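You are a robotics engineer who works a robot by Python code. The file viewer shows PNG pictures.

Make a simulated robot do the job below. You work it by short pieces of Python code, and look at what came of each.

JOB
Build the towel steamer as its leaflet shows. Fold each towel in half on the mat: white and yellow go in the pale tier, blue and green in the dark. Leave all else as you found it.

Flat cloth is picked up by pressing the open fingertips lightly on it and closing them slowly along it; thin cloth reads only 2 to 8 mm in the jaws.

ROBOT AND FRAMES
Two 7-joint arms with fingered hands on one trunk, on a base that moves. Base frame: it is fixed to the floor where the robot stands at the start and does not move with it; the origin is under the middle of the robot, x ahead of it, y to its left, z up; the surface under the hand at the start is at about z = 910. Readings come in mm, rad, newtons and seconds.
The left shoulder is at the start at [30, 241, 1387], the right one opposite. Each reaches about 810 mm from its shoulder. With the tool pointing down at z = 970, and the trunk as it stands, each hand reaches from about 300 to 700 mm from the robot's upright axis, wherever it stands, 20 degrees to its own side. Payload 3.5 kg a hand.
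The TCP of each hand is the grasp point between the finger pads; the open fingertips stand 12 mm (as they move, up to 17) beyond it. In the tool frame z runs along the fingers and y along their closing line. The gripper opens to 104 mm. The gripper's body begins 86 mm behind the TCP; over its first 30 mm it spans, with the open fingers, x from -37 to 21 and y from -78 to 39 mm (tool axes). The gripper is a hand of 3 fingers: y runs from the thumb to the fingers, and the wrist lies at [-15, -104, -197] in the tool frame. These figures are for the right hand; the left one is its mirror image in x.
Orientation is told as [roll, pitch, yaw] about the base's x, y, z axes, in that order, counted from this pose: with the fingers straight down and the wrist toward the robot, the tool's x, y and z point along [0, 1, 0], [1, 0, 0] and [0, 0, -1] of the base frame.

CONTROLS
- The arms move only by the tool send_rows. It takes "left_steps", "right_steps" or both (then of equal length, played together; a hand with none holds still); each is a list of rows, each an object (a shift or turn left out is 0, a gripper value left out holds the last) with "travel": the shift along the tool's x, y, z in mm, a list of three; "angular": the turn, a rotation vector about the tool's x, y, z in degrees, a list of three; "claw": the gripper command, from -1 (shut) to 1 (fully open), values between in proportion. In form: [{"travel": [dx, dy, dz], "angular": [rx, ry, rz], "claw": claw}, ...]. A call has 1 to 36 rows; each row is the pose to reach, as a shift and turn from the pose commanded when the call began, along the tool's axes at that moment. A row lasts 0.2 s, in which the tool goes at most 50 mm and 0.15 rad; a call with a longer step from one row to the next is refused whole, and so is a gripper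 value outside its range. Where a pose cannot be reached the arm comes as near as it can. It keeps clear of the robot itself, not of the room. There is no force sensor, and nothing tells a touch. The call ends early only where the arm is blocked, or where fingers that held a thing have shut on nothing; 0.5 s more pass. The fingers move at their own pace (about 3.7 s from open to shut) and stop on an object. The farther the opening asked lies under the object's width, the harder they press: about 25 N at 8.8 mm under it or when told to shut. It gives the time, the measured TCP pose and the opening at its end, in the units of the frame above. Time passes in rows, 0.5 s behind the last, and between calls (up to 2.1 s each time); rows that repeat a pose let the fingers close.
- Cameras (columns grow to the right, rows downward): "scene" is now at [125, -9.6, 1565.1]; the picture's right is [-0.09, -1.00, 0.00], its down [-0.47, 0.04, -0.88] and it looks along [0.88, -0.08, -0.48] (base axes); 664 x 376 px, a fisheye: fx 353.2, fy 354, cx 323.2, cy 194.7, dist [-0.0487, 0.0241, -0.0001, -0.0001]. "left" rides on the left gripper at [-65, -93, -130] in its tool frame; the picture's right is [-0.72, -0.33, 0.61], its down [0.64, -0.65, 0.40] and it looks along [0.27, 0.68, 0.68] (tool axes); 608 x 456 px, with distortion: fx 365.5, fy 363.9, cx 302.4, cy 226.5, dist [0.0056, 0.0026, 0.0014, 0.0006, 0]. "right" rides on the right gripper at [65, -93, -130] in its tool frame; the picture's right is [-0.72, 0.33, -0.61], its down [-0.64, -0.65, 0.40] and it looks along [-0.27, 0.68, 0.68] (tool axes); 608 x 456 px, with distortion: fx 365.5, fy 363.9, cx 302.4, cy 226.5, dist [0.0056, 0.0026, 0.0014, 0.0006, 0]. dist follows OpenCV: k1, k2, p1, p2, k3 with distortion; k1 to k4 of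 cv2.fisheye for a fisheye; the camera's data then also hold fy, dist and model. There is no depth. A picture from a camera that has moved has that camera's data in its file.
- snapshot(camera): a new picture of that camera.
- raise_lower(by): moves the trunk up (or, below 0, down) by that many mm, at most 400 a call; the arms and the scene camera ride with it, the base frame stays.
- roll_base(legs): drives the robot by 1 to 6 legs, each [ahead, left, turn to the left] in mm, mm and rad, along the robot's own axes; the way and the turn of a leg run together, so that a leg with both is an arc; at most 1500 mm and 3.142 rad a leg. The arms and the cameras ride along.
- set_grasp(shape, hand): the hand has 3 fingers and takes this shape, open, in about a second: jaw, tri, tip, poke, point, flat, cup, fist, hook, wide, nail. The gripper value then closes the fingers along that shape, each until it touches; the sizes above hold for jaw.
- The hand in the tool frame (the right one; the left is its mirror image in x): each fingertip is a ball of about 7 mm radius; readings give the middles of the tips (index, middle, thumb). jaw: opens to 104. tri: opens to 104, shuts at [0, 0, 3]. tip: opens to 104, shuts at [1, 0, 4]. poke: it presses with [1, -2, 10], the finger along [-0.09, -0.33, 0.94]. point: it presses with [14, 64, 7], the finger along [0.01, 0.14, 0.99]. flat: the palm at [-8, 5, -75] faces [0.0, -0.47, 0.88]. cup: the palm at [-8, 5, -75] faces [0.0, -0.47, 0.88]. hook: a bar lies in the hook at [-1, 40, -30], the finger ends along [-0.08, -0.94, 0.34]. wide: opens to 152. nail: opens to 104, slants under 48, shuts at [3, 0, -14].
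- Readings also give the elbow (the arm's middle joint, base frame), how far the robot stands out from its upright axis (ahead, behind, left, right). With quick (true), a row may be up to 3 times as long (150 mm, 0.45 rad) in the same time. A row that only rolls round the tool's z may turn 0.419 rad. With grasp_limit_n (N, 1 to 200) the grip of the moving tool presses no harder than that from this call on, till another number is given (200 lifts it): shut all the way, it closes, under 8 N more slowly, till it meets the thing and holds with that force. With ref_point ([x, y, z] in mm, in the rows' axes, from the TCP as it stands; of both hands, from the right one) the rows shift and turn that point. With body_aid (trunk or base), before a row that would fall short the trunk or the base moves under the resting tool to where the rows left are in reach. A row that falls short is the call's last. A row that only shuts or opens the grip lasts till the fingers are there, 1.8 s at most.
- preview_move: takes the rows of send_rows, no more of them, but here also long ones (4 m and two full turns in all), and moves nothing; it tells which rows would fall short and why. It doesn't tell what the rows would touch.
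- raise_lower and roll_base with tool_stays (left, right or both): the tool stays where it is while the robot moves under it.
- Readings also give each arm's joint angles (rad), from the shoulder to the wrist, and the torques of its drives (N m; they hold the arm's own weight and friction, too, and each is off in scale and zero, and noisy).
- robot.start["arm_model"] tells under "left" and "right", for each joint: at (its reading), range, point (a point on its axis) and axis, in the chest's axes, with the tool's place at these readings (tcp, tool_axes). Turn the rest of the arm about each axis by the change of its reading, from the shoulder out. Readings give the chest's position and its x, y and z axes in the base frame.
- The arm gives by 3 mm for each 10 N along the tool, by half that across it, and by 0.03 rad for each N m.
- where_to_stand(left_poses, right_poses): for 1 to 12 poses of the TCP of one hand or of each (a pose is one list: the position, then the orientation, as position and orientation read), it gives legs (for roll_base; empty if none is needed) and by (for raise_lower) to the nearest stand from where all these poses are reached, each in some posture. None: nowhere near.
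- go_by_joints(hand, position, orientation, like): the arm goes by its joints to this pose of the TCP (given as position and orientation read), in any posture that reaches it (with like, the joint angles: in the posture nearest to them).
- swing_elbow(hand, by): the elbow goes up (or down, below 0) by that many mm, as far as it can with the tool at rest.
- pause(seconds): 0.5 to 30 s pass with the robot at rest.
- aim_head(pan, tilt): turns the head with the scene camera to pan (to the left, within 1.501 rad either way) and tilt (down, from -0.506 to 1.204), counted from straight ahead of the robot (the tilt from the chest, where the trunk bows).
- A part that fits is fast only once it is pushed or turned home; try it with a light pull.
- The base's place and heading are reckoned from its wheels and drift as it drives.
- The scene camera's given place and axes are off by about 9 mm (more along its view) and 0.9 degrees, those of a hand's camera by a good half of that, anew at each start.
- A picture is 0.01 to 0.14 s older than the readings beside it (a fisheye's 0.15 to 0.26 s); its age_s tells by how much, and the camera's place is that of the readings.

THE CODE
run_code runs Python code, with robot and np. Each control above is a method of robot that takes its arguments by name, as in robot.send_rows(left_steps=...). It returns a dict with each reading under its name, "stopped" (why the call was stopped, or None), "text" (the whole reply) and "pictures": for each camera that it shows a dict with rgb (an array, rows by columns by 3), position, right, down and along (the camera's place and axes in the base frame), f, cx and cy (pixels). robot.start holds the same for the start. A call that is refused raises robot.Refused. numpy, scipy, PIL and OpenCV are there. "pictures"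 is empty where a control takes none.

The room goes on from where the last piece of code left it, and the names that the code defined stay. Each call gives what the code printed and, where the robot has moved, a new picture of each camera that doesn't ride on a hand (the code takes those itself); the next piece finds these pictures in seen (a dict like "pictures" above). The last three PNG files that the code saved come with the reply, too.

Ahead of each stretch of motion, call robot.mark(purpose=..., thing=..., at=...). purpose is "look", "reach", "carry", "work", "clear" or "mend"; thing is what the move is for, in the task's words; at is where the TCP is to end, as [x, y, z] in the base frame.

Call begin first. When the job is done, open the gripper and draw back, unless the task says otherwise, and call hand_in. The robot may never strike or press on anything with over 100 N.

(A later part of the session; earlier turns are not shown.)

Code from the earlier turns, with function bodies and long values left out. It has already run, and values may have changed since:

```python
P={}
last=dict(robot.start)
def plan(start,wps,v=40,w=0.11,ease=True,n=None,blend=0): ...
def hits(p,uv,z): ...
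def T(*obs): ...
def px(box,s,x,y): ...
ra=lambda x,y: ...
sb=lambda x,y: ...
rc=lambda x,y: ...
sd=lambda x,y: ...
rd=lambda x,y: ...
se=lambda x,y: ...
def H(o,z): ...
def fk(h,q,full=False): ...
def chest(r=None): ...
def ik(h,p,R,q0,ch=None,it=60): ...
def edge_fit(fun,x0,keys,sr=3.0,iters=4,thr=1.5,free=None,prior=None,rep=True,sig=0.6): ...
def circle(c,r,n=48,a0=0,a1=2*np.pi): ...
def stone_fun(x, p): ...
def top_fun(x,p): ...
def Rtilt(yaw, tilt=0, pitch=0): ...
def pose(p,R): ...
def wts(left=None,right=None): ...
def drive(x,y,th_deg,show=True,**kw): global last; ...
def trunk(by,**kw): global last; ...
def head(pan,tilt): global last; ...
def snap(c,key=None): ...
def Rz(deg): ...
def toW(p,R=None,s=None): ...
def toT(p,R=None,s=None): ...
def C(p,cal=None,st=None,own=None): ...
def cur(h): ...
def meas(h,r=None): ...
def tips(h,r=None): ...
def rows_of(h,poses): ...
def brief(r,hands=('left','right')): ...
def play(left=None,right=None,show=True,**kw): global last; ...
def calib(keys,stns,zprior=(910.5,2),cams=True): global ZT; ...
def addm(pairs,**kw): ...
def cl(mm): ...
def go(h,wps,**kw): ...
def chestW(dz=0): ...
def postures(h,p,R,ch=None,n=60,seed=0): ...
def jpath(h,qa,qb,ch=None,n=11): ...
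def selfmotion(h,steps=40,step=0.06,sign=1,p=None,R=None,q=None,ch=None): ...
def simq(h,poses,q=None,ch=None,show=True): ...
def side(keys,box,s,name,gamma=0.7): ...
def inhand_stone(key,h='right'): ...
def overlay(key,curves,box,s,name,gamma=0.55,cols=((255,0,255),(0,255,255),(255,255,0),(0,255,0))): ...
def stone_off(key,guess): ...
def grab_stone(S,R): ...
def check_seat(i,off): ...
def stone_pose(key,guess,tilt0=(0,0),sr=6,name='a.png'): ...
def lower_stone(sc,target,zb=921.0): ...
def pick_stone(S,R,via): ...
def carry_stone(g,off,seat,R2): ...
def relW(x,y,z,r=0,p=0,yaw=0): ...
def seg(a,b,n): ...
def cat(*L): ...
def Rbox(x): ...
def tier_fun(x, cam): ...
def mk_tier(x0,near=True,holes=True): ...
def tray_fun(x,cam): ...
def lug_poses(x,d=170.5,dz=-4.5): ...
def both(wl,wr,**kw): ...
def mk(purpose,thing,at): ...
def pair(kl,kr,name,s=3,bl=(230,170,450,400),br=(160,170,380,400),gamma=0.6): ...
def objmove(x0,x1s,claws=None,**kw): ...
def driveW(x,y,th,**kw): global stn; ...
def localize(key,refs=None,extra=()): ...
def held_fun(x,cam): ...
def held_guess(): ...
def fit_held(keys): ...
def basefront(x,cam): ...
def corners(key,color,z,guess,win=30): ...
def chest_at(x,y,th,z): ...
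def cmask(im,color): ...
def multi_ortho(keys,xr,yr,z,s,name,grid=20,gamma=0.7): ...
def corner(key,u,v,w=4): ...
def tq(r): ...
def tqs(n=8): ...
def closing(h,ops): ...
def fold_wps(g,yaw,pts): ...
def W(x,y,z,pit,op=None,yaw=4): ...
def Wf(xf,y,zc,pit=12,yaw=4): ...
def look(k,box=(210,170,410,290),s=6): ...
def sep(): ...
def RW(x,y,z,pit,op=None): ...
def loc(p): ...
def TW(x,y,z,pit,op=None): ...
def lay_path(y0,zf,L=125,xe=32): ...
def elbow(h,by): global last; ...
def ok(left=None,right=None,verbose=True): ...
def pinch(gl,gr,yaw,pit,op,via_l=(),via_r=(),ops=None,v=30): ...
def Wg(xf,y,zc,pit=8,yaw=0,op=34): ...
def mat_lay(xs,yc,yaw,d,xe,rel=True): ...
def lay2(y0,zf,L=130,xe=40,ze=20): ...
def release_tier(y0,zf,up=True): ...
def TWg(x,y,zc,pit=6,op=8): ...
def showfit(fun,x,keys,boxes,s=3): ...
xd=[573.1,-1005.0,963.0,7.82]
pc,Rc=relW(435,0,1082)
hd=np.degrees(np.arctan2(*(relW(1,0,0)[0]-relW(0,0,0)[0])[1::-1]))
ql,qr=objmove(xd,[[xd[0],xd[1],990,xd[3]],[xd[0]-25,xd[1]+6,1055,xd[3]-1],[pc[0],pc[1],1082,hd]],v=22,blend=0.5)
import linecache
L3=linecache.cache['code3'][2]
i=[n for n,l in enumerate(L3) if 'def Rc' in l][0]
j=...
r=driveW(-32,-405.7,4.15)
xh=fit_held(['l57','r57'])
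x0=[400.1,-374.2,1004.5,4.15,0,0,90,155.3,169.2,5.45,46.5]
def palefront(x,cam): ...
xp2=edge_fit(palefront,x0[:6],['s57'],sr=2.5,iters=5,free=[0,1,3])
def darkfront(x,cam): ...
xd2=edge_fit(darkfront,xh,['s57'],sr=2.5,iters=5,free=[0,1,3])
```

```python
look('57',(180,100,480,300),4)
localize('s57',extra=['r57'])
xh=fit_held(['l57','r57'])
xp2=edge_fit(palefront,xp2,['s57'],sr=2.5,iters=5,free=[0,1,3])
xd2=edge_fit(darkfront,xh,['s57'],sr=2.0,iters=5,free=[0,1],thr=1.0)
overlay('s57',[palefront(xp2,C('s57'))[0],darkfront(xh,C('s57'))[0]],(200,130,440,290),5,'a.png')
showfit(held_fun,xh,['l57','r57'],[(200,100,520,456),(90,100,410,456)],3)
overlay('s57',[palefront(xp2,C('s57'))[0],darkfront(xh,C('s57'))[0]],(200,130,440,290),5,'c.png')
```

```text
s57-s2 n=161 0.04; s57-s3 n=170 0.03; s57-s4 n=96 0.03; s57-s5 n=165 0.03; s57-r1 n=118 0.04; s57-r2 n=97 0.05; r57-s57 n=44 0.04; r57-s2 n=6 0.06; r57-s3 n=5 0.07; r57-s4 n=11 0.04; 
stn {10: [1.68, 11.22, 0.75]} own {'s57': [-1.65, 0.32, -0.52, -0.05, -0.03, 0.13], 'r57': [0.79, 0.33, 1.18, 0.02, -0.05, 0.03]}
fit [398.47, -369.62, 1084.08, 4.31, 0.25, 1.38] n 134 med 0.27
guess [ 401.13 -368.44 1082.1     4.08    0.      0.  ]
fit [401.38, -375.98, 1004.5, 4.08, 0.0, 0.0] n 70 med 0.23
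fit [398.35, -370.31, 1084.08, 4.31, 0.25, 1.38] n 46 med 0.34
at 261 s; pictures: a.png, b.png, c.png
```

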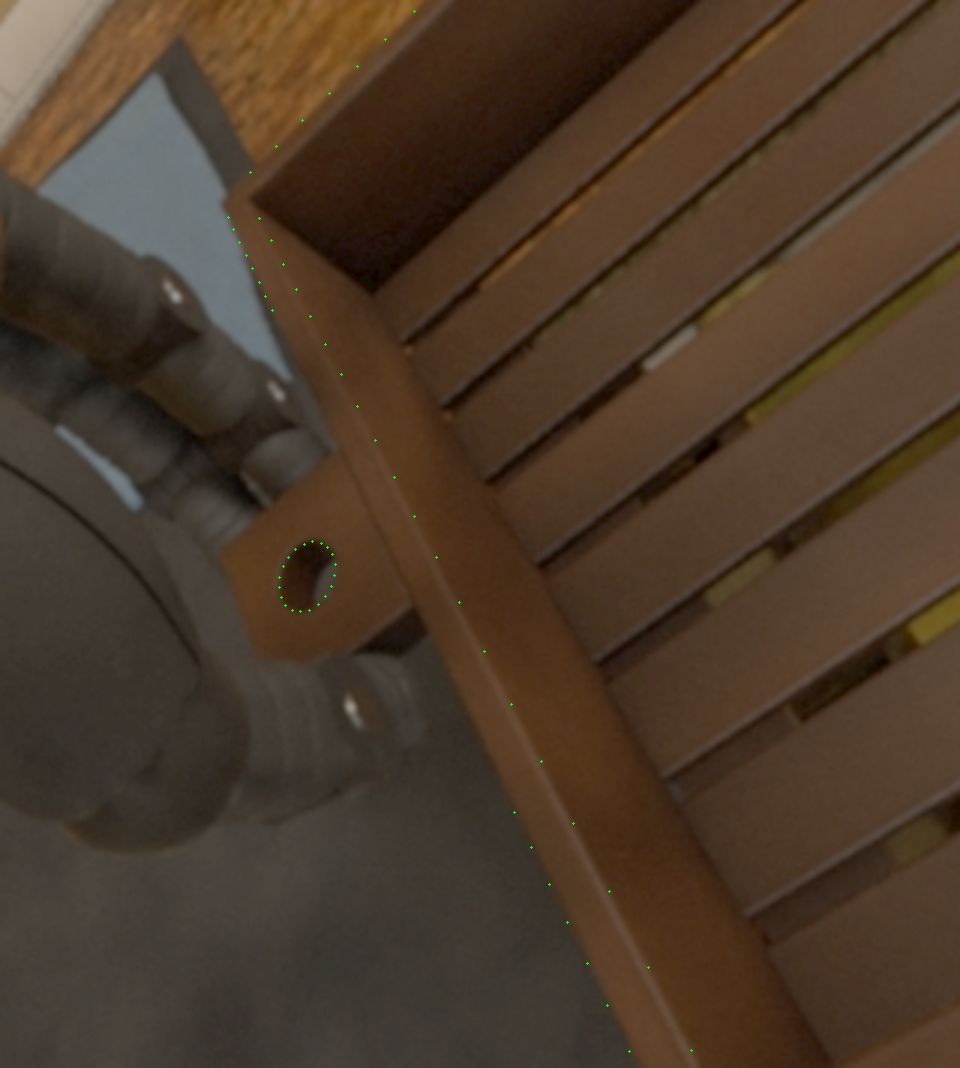

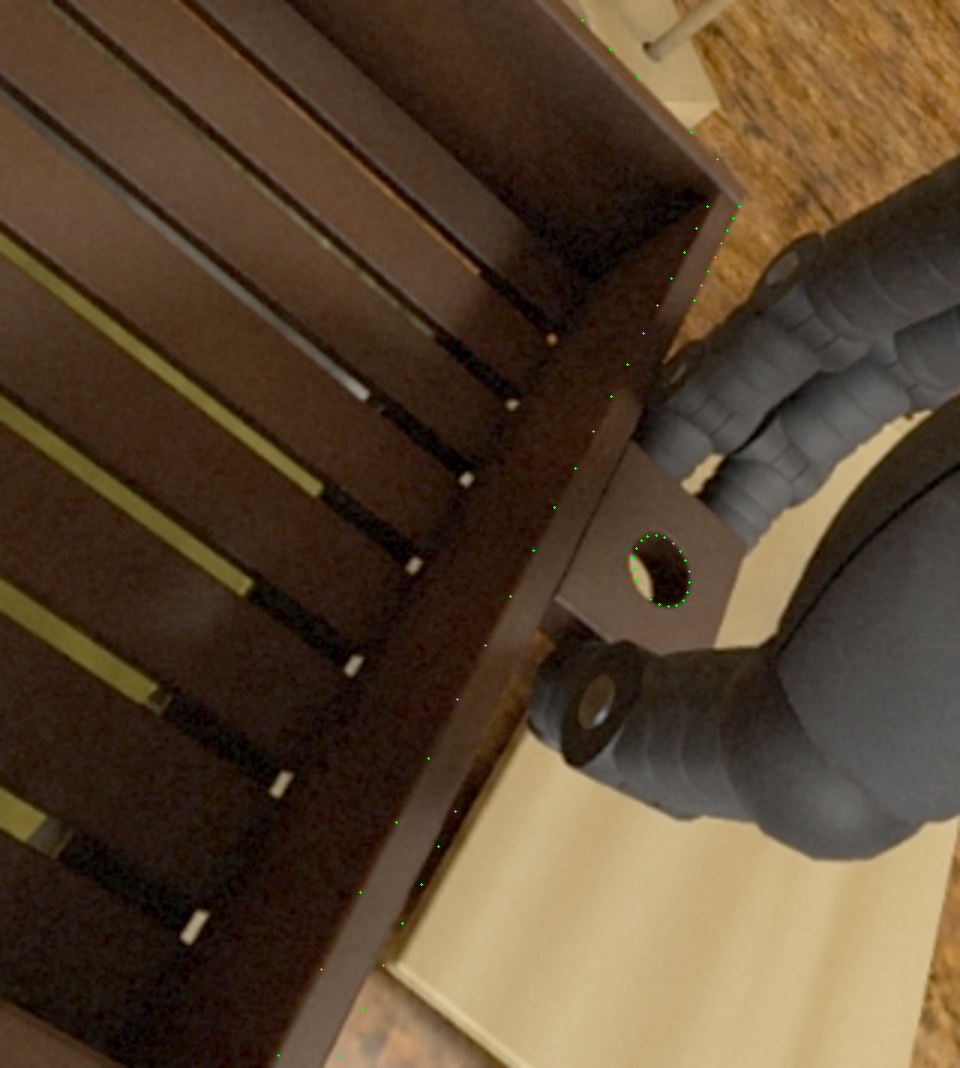

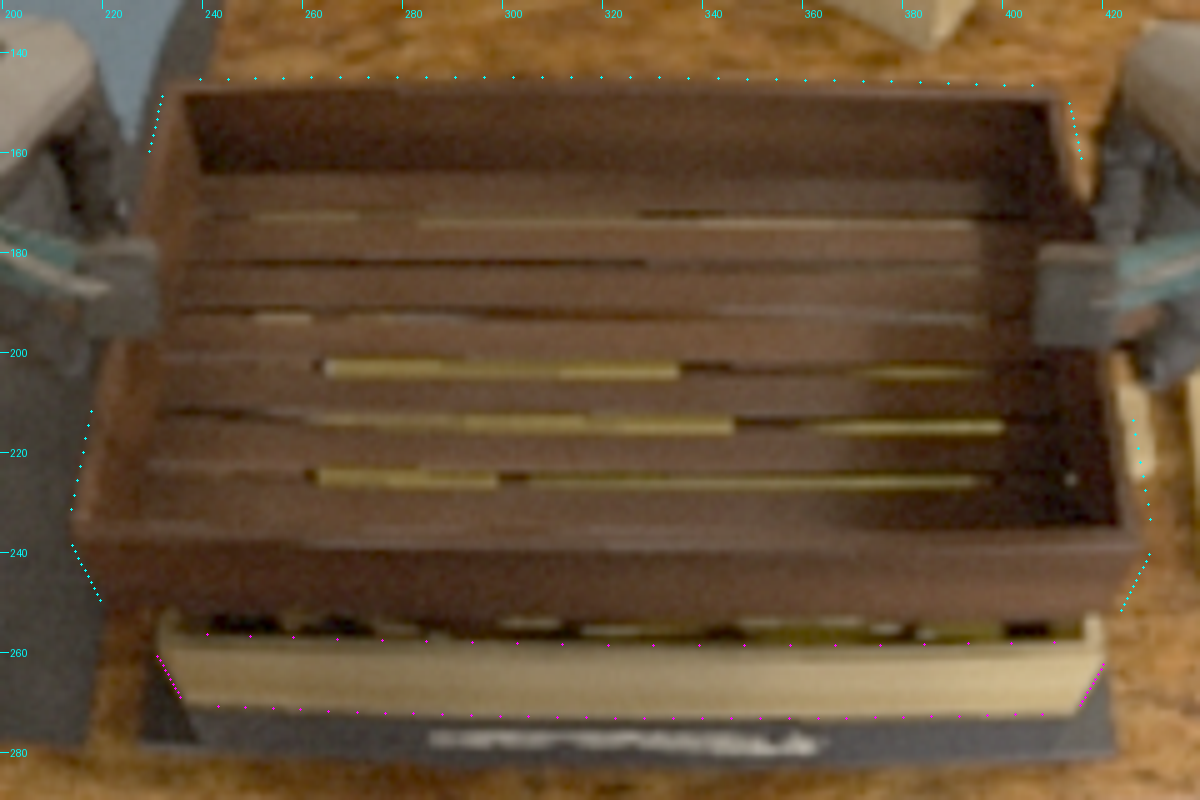

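```python
P['r57']['own']=np.zeros(6)
xh=fit_held(['l57','r57'])
x0=[xh[0],xh[1]+0.8,xh[2],xh[3]]
ql,qr=objmove(x0,[[401.4,-375.7,1070,4.08],[401.4,-375.7,1062.5,4.08]],v=8,blend=0.5)
ok(ql,qr)
r=play(ql,qr); tq(r)
look('58',(200,130,440,290),5)
xh=fit_held(['l58','r58'])
localize('s58')
xh=fit_held(['l58','r58'])
xp2=edge_fit(palefront,xp2,['s58'],sr=2.5,iters=5,free=[0,1,3])
overlay('s58',[palefront(xp2,C('s58'))[0],darkfront(xh,C('s58'))[0]],(200,130,440,290),5,'c.png')
```

```text
fit [398.96, -369.13, 1083.03, 4.24, 0.26, 1.01] n 134 med 0.23
guess [ 401.13 -368.44 1082.1     4.08    0.      0.  ]
left elbow wall gap 376 min z 1144
right elbow min z 1165 end [ 154. -781. 1165.]
t 262.8 stopped: None
  left W [ 391.4  -205.26 1057.1 ] [ 0.  -0.3  4.4] open 27.5 elbow [95.0, -35.0, 1143.0] q [0.405, 0.464, -0.618, 2.096, 0.195, -1.599, 0.74]
  right W [ 414.84 -544.78 1057.6 ] [0.  0.1 4.1] open 29.4 elbow [146.0, -787.0, 1165.0] q [0.464, 0.592, -0.691, 2.11, 0.293, -1.553, 0.834]
  tq [10.91, 1.44, 4.53, 3.77, -0.74, 0.43, -0.1] [8.11, 2.58, 3.99, 4.43, -0.69, 0.29, -0.04]
fit [400.81, -375.98, 1062.8, 4.15, 0.04, 0.45] n 134 med 0.23
guess [ 403.12 -375.02 1061.85    3.95    0.      0.  ]
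s58-s2 n=169 0.03; s58-s3 n=194 0.03; s58-s4 n=113 0.03; s58-s5 n=182 0.03; s58-r1 n=127 0.03; s58-r2 n=102 0.04; 
stn {10: [1.87, 10.0, 0.79]} own {'s58': [-0.0, 0.1, 0.13, -0.04, -0.01, 0.01]}
fit [401.01, -377.23, 1062.8, 4.19, 0.04, 0.45] n 134 med 0.23
guess [ 403.32 -376.27 1061.85    3.99    0.      0.  ]
fit [401.56, -375.72, 1004.5, 4.23, 0.0, 0.0] n 65 med 0.17
at 263 s; pictures: scene, a.png, b.png, c.png
```

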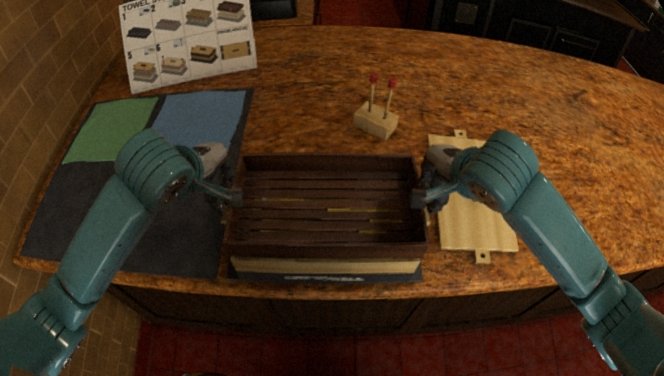

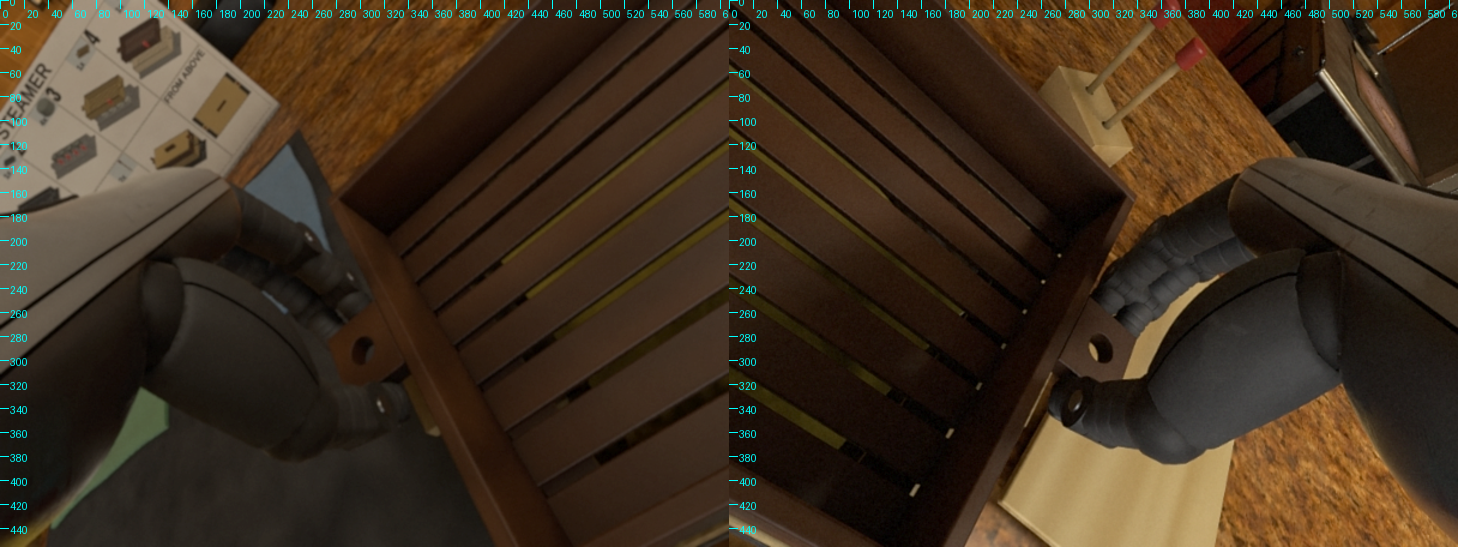

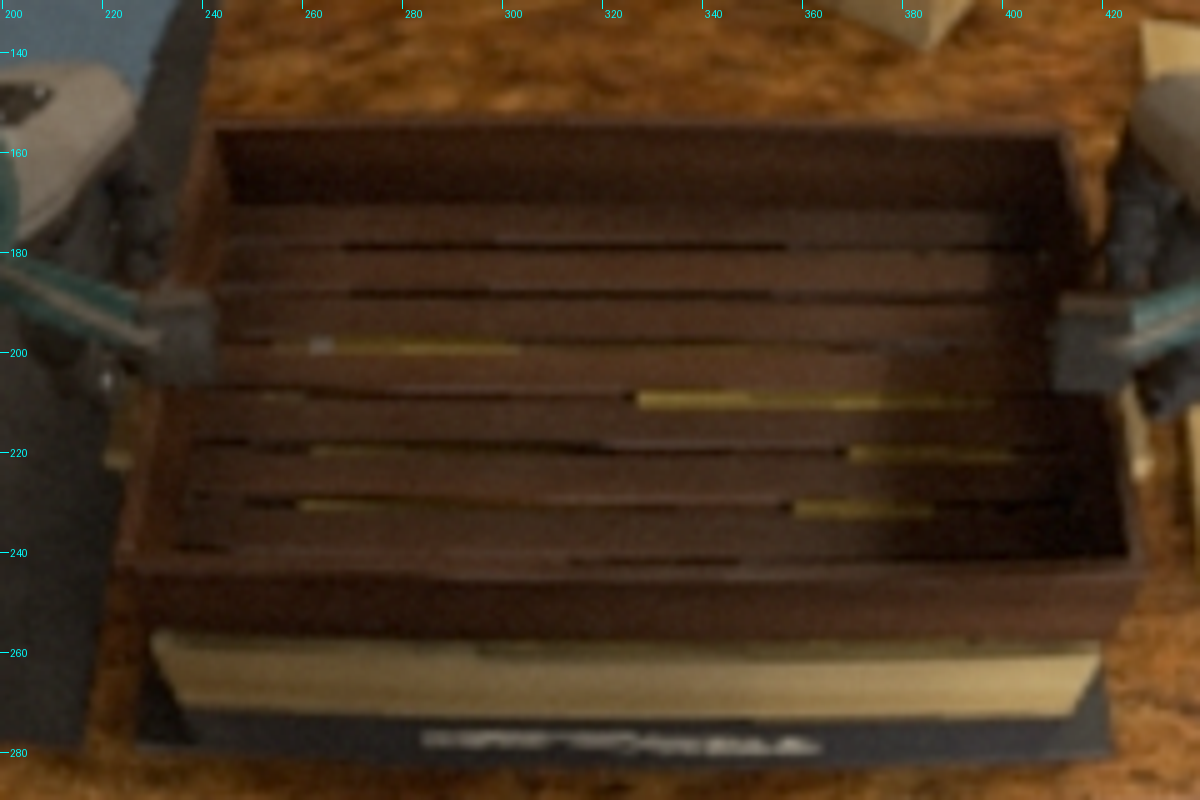

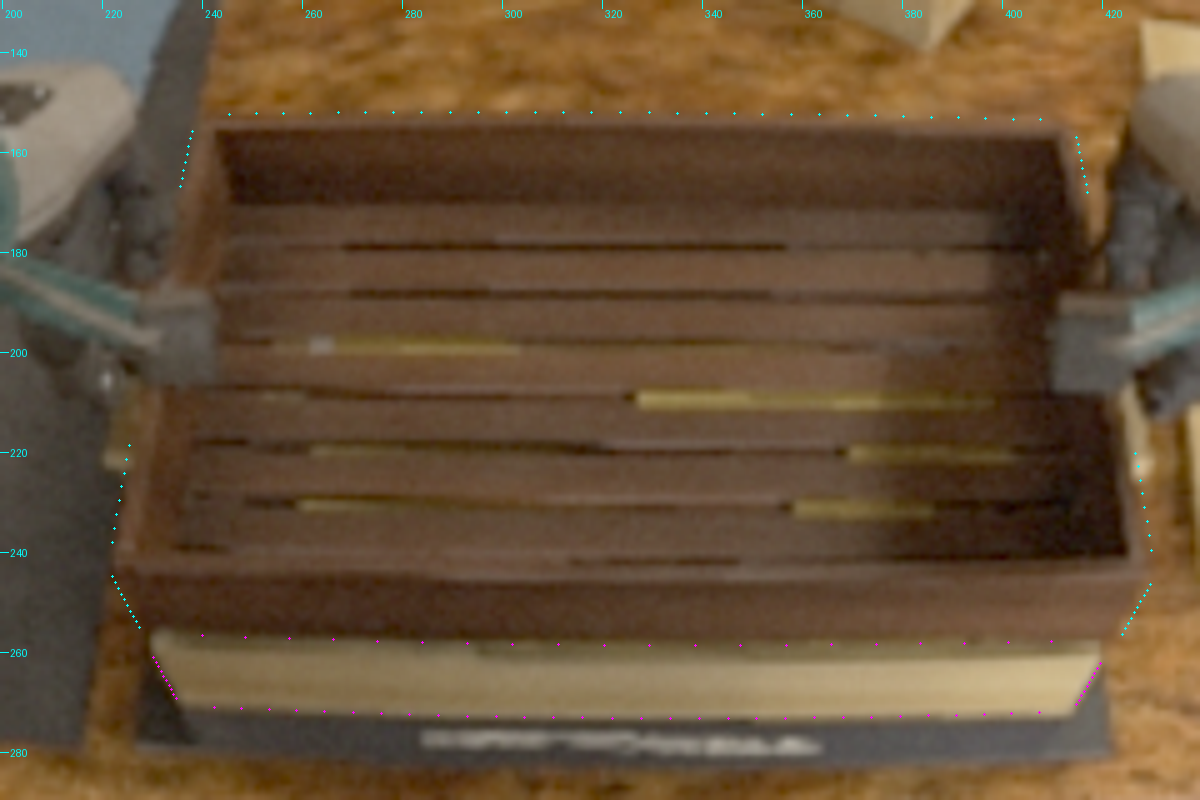

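```python
zc=(cur('left')[0][2]+cur('right')[0][2])/2; print(zc)
x0=[401.0,-376.9,zc,4.19]
ql,qr=objmove(x0,[[401.7,-375.8,zc-3,4.17],[401.7,-375.8,1045.2,4.17]],v=3.5,blend=0.3)
ok(ql,qr)
r=play(ql,qr); tq(r)
look('59',(200,130,440,290),5)
xh=fit_held(['l59','r59'])
```

```text
1057.0697603915273
left elbow wall gap 381 min z 1141
right elbow min z 1162 end [ 150. -780. 1162.]
t 264.3 stopped: None
  left W [ 391.56 -205.32 1047.5 ] [-0.  -0.4  4.4] open 27.8 elbow [90.0, -34.0, 1141.0] q [0.389, 0.466, -0.621, 2.075, 0.185, -1.562, 0.74]
  right W [ 415.25 -545.12 1047.1 ] [0.  0.  4.2] open 29.8 elbow [143.0, -786.0, 1162.0] q [0.447, 0.586, -0.702, 2.086, 0.272, -1.52, 0.836]
  tq [10.23, 2.98, 4.41, 2.98, -0.8, 0.53, -0.1] [8.4, 2.08, 3.59, 3.71, -0.79, 0.21, 0.01]
fit [400.13, -376.34, 1053.33, 4.21, 0.24, -0.89] n 131 med 0.25
guess [ 403.41 -375.22 1051.8     3.99    0.      0.  ]
at 264 s; pictures: scene, a.png, b.png
```

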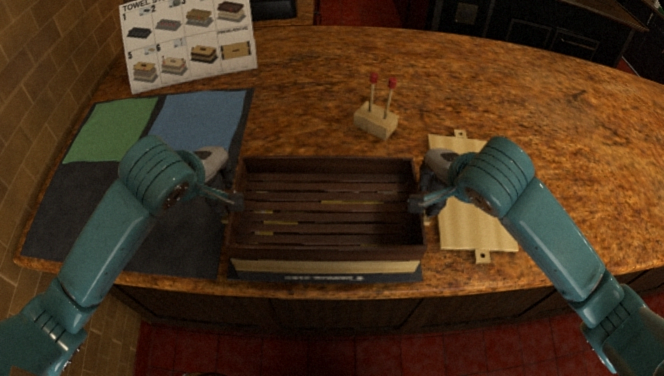

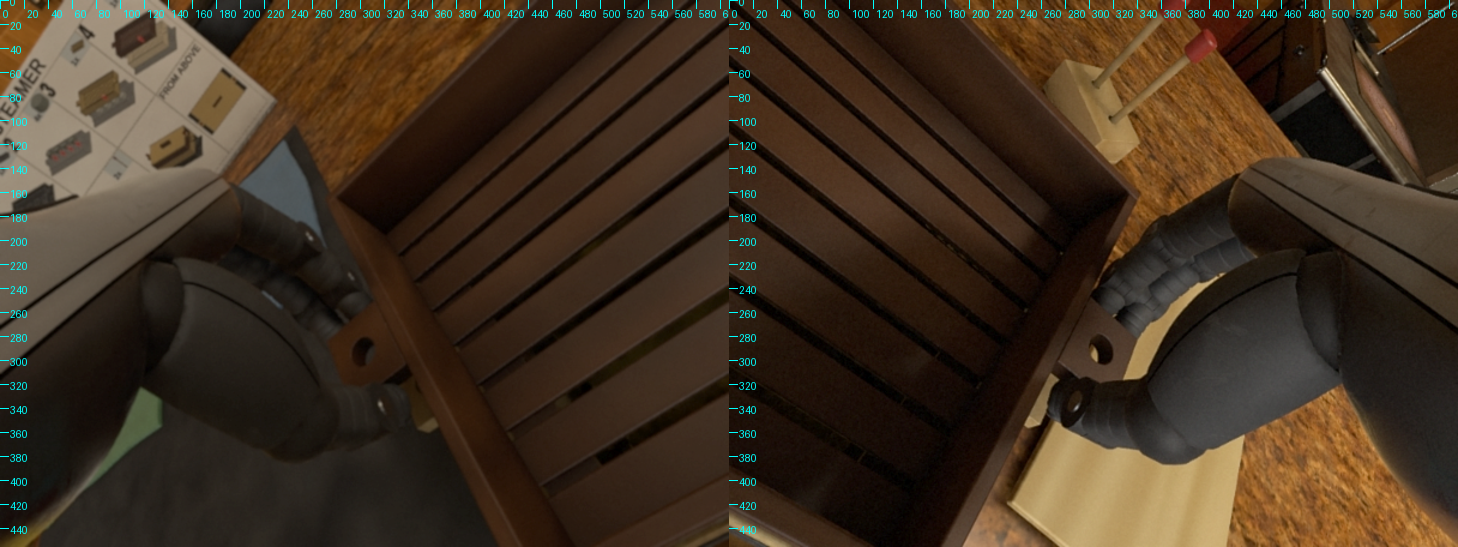

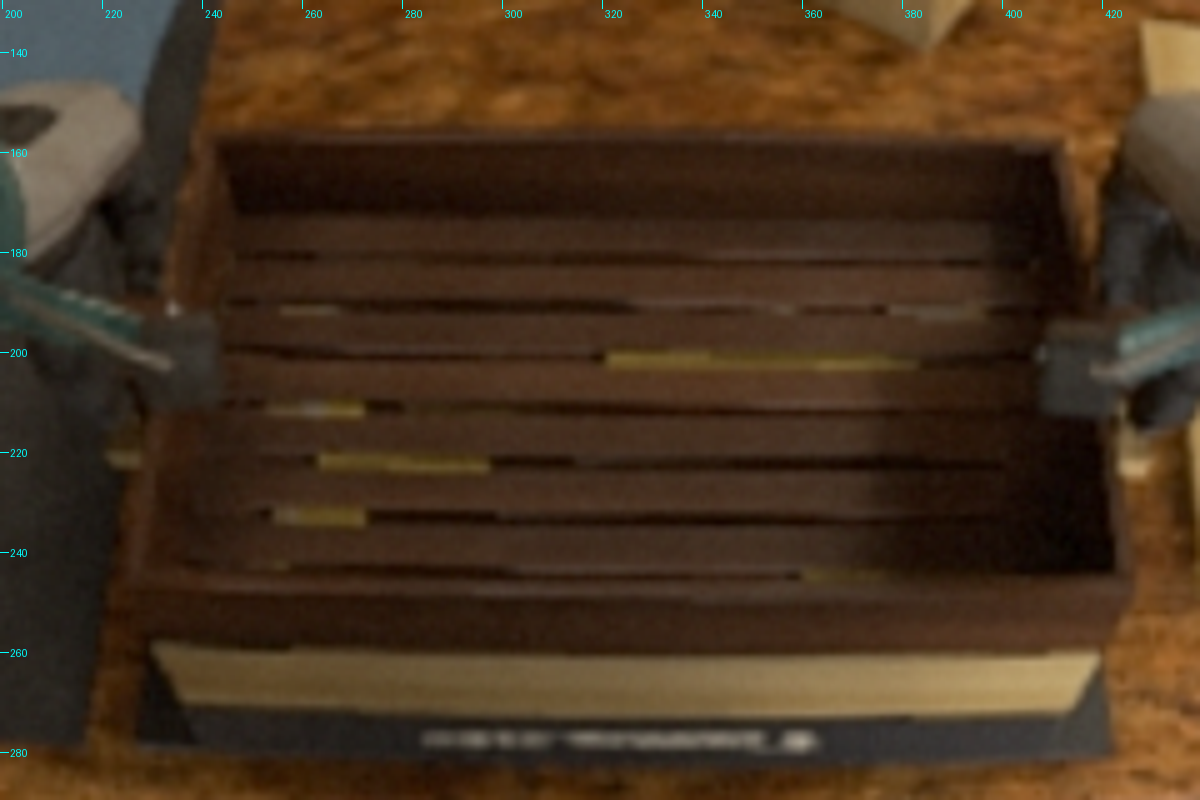

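```python
x0=[401.7,-375.8,1045.2,4.17]
ql,qr=objmove(x0,[[399.5,-375.9,1045.0,4.17]],v=1.0)
ok(ql,qr)
mk('work','dark tier',qr[-1][0])
r=play(ql,qr); tq(r)
look('60',(200,130,440,290),5)
xh=fit_held(['l60','r60'])
xp2=edge_fit(palefront,xp2,['s60'],sr=2.5,iters=5,free=[0,1,3])
```

```text
left elbow wall gap 381 min z 1141
right elbow min z 1162 end [ 148. -781. 1162.]
t 265.4 stopped: None
  left W [ 390.36 -205.23 1045.6 ] [ 0.  -0.2  4.4] open 28.2 elbow [89.0, -34.0, 1141.0] q [0.382, 0.468, -0.623, 2.079, 0.182, -1.562, 0.742]
  right W [ 413.75 -545.14 1045.4 ] [-0.1  0.1  4.2] open 29.4 elbow [141.0, -787.0, 1162.0] q [0.442, 0.59, -0.703, 2.093, 0.269, -1.522, 0.838]
  tq [10.87, 1.98, 4.51, 3.29, -0.69, 0.46, -0.04] [8.32, 2.03, 3.97, 4.13, -0.67, 0.07, -0.02]
fit [399.72, -375.85, 1050.56, 3.99, 0.1, 0.2] n 130 med 0.21
guess [ 402.06 -375.19 1050.      3.94    0.      0.  ]
fit [401.07, -375.63, 1004.5, 4.22, 0.0, 0.0] n 50 med 0.15
at 265 s; pictures: scene, a.png, b.png
```

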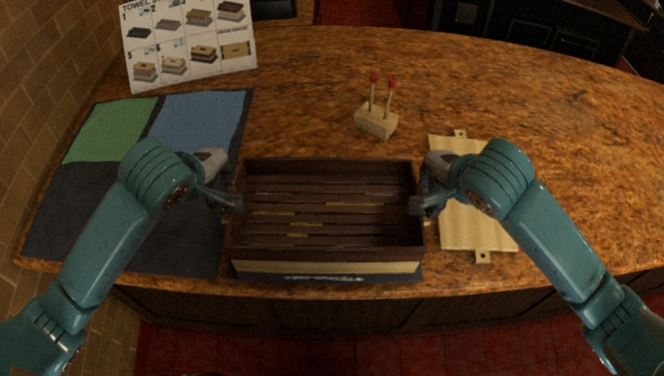

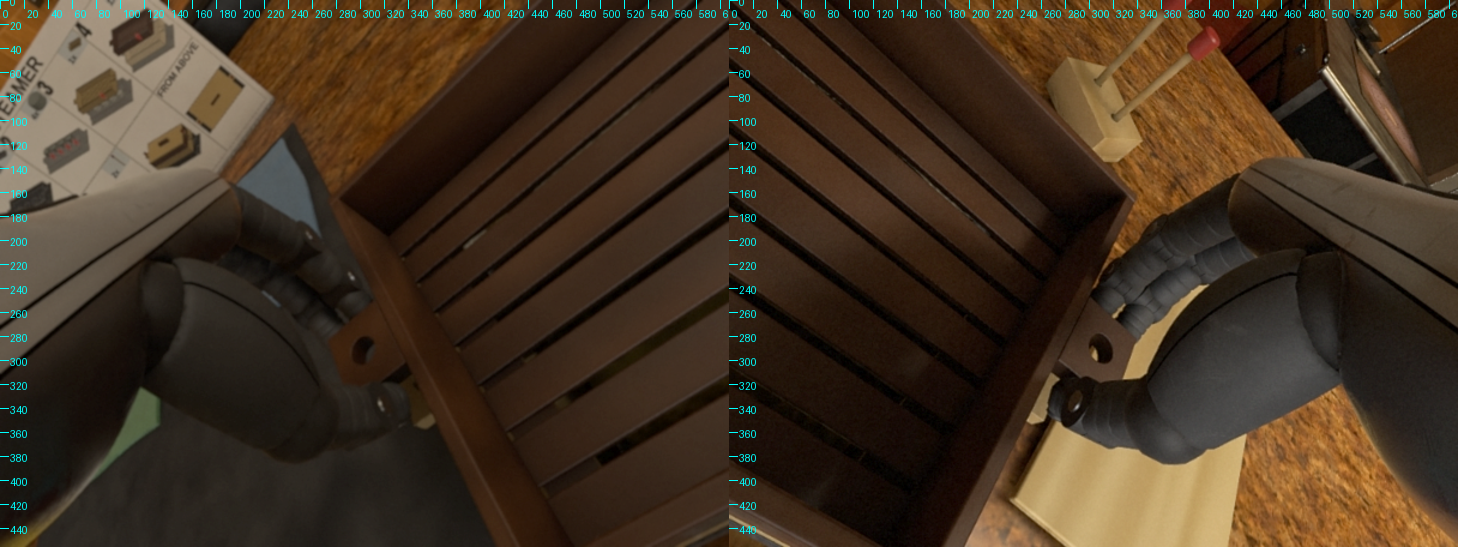

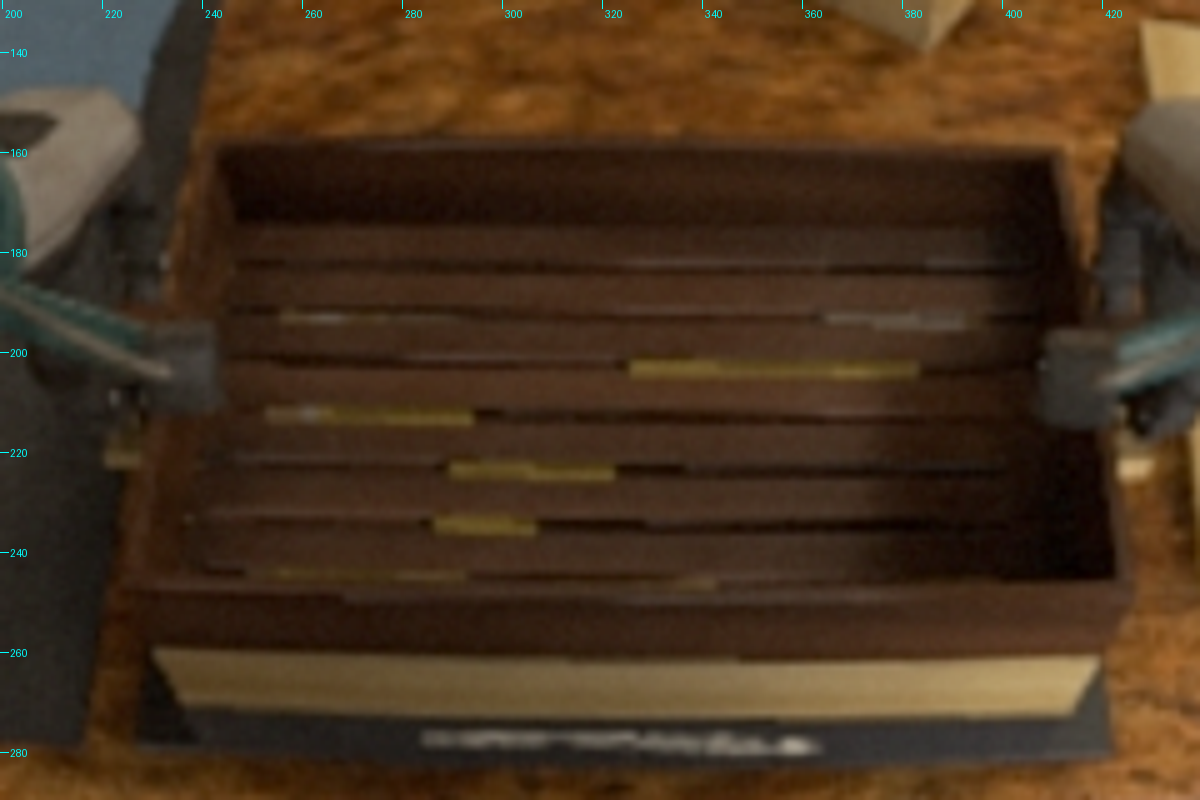

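```python
print(last['text'][:200]); print(cur('left')[0],cur('right')[0])
out=[]
for h,s in (('left',1),('right',-1)):
    p,R,c=cur(h)
    q=[(p,R,cl(46)),(p,R,cl(46))]
    q+=plan(q[-1],[(p+[0,0,30],R),TW(25,s*110,1112,0,44)],v=22,blend=0.5)
    out.append(q)
ql,qr=out
ok(ql,qr)
mk('clear','dark tier',qr[-1][0])
r=play(ql,qr); tq(r)
look('61',(200,130,440,290),5)
x0=[400,-375.7,1050.5,4.05,0,0,90,155.3,169.2,5.45,46.5]
xd=edge_fit(mk_tier(x0,near=False),x0,['l61','r61'],sr=2.5,iters=5,free=[0,1,2,3,4,5])
```

```text
time: 265.4
left_position: [390.7, -214.4, 1045.6]
left_orientation: [0.0, -0.004, 0.063]
left_opening: 28.2
left_shape: jaw
left_fingertips: [[-6.5, 20.2, 3.2], [10.7, 19.8, 2.8], [-0.1, -21.5, 3.6]]
[ 390.55 -206.19 1045.4 ] [ 413.99 -545.95 1044.6 ]
left elbow wall gap 380 min z 1141
right elbow min z 1162 end [ 208. -718. 1175.]
t 268.9 stopped: None
  left W [ 416.84 -261.57 1112.1 ] [ 0.  -0.3  4.4] open 44.5 elbow [154.0, -87.0, 1157.0] q [0.606, 0.274, -0.677, 2.023, 0.168, -1.791, 0.745]
  right W [ 432.69 -482.07 1112.7 ] [-0.1  0.1  4.1] open 44.8 elbow [201.0, -723.0, 1174.0] q [0.667, 0.374, -0.749, 2.035, 0.272, -1.766, 0.84]
  tq [11.8, -0.56, 3.19, 3.34, -0.49, 0.62, 0.0] [9.35, -0.26, 3.23, 4.19, -0.48, 0.35, 0.05]
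fit [400.03, -375.48, 1049.81, 4.02, -0.02, 0.02, 90.0, 155.3, 169.2, 5.45, 46.5] n 89 med 0.26
at 269 s; pictures: scene, a.png, b.png
```

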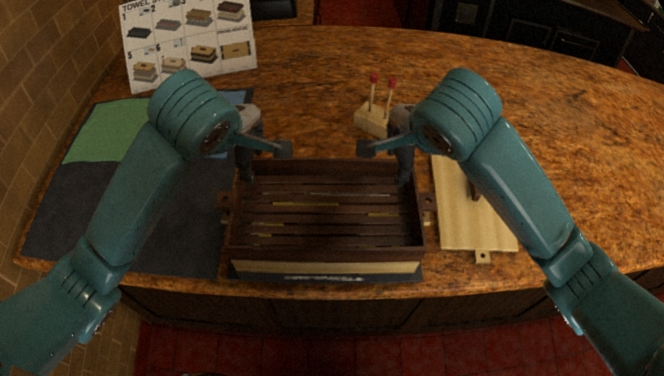

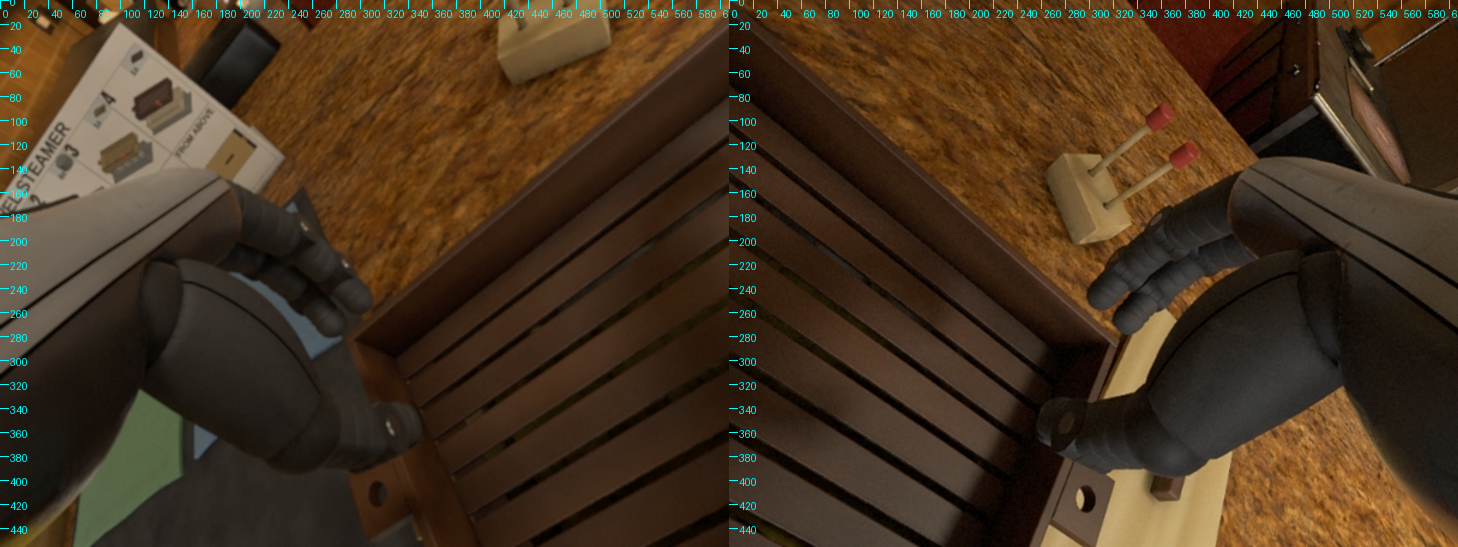

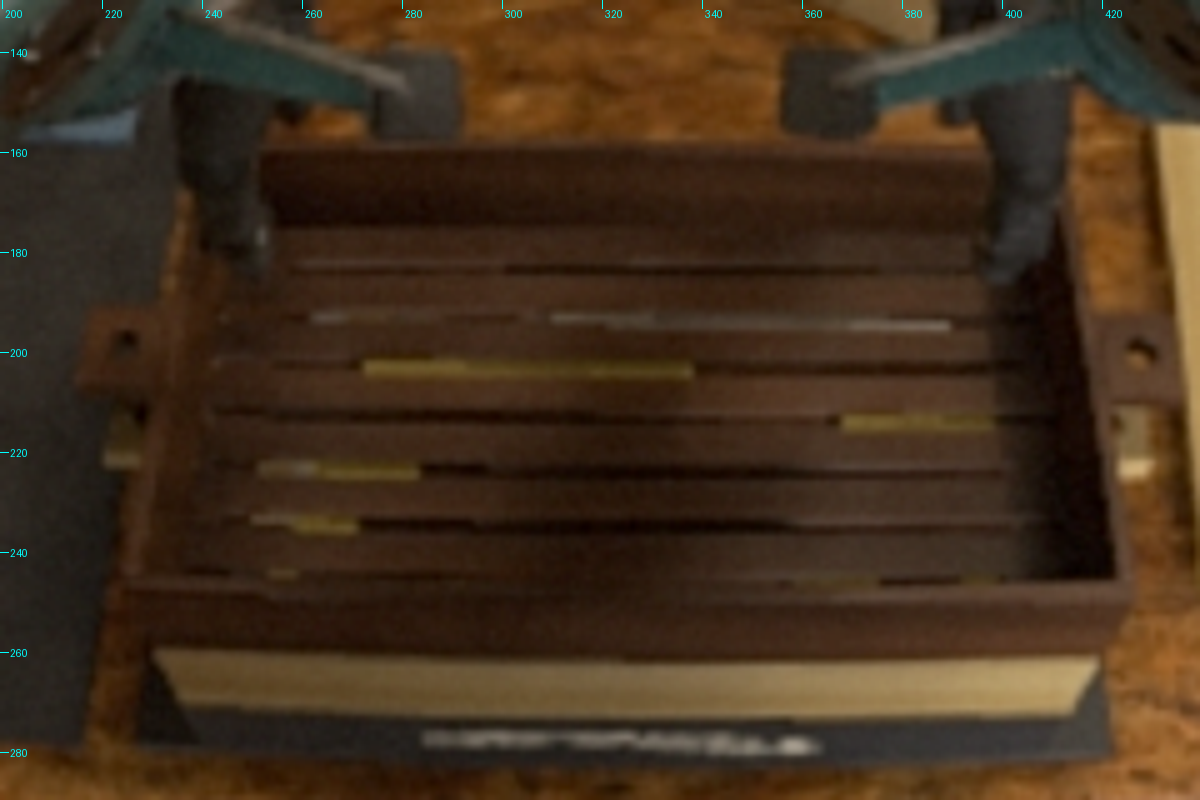

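```python
TC=np.array([400.0,-375.5,0]); Qt=Rz(4.05)
def baseW():
    p=relW(0,0,0)[0]; d=relW(1,0,0)[0]-p; return p[0],p[1],np.degrees(np.arctan2(d[1],d[0]))
def chest_for(x,y,th,dz=0):
    c,R=chestW(dz); bx,by,bh=baseW(); Q=Rz(th-bh); return Q@(c-[bx,by,0])+[x,y,0],Q@R
print(baseW())
def simpath(h,ch,st,wps,q=None):
    return simq(h,plan(st,wps,v=25),q,ch)
def moved(h,x,y,th,dz=0):
    p,R,c=cur(h); bx,by,bh=baseW(); Q=Rz(th-bh); return Q@(p-[bx,by,0])+[x,y,dz],Q@R,c
for b in ((95,-30,3),(110,-20,3)):
    ch=chest_for(*b); print(b)
    simpath('left',ch,moved('left',*b),[W(706,90,960,-0.6,44,3),W(706,90,927,-0.6,44,3)])
    simpath('right',ch,moved('right',*b),[W(721,-84,960,-0.6,44,3),W(721,-84,927,-0.6,44,3)])
    simpath('left',ch,moved('left',*b),[W(690,185,960,-0.6,44,3),W(690,185,927,-0.6,44,3)])
multi_ortho(['s57','s58'],(520,900),(-180,440),918,1.6,'c.png')
```

```text
(np.float64(-34.252882028126095), np.float64(-402.9176297307525), np.float64(4.515785914348328))
(95, -30, 3)
left q [ 0.85 -0.03 -0.74  0.66  0.11 -0.81  0.66] elbow end [ 348.  196. 1202.] min [ 290.  196. 1157.] max [ 348.  285. 1202.] worst 0.2
right q [ 0.91 -0.05 -0.84  0.56  0.2  -0.75  0.68] elbow end [ 378. -219. 1216.] min [ 328. -349. 1173.] max [ 378. -219. 1216.] worst 0.2
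left q [ 0.72  0.21 -0.65  0.95  0.24 -0.87  0.5 ] elbow end [ 318.  269. 1176.] min [ 285.  269. 1157.] max [ 318.  299. 1178.] worst 0.1
(110, -20, 3)
left q [ 0.79 -0.01 -0.75  0.8   0.08 -0.89  0.7 ] elbow end [ 351.  213. 1188.] min [ 305.  213. 1157.] max [ 351.  295. 1188.] worst 0.2
right q [ 0.82  0.04 -0.84  0.79  0.18 -0.85  0.71] elbow end [ 379. -238. 1195.] min [ 343. -339. 1172.] max [ 380. -238. 1195.] worst 0.2
left q [ 0.67  0.23 -0.66  1.06  0.21 -0.92  0.55] elbow end [ 321.  284. 1167.] min [ 298.  284. 1156.] max [ 321.  308. 1169.] worst 0.1
at 269 s; pictures: c.png
```

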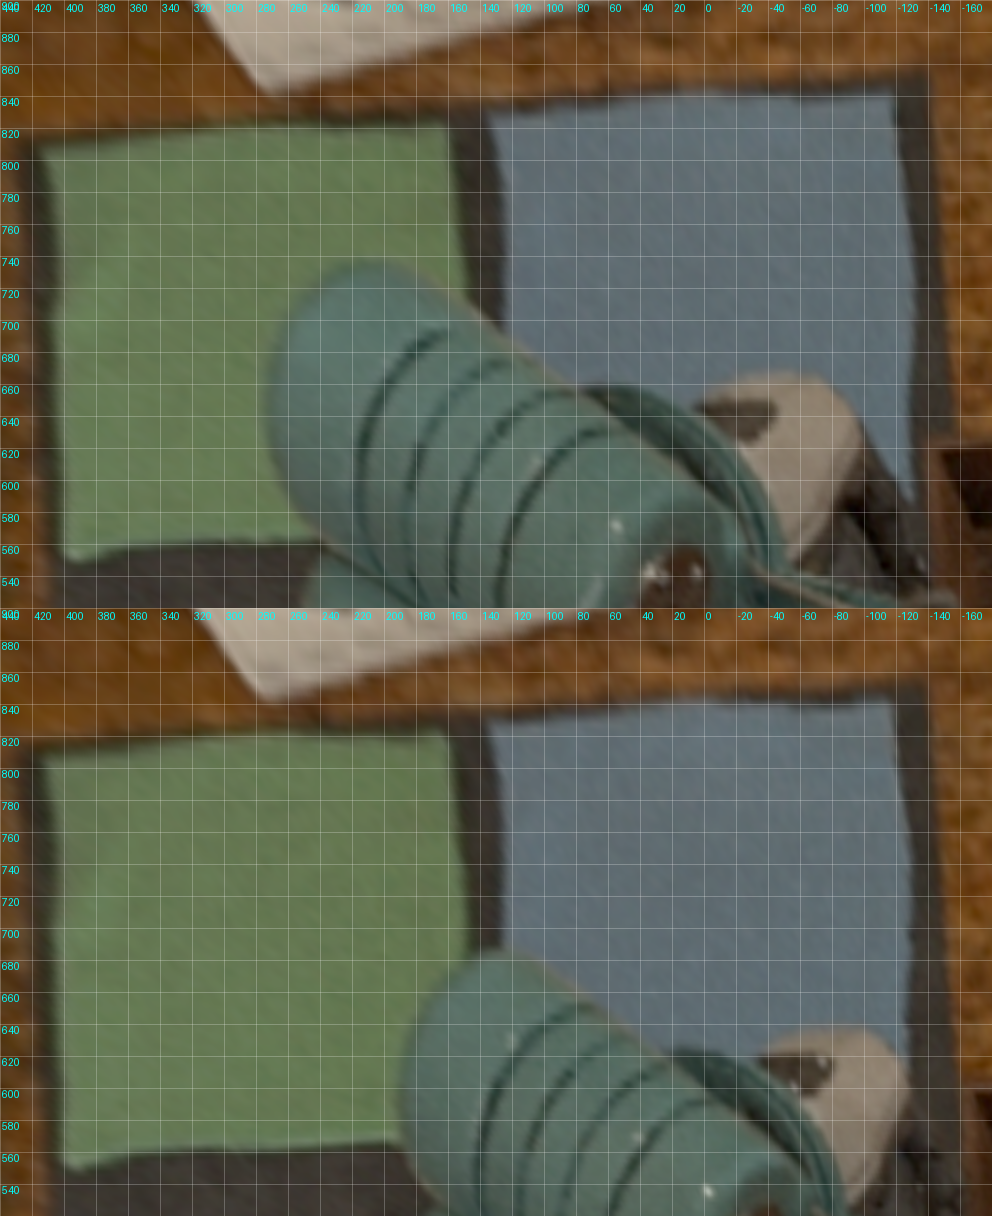

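```python
mk('reach','blue towel',[718,-84,927])
r=driveW(96,-38,3.0)
look('62',(180,60,480,260),4)
localize('s62'); print(baseW())
multi_ortho(['l62','r62','s62'],(540,880),(-160,170),918.5,2,'c.png')
```

```text
t 271.7 stopped: None
  left W [ 551.6    89.82 1111.8 ] [ 0.  -0.3  2.8] open 44.5 elbow [299.0, 269.0, 1157.0] q [0.604, 0.274, -0.677, 2.023, 0.168, -1.791, 0.745]
  right W [ 561.05 -130.97 1112.8 ] [-0.1  0.1  2.5] open 44.8 elbow [328.0, -367.0, 1174.0] q [0.667, 0.374, -0.749, 2.035, 0.272, -1.766, 0.841]
  base [99.6, -42.0, 0.032] chest [108.6, -41.0, 1392.5]
s62-s2 n=74 0.03; s62-s3 n=86 0.03; s62-s4 n=64 0.02; s62-s5 n=73 0.03; s62-r1 n=32 0.03; s62-r2 n=43 0.04; 
stn {11: [2.65, 9.28, 0.78]} own {'s62': [-0.0, 0.08, 0.11, -0.05, 0.07, -0.05]}
(np.float64(97.7769621755556), np.float64(-37.48955440329458), np.float64(2.6085573075567163))
at 272 s; pictures: scene, a.png, b.png
```

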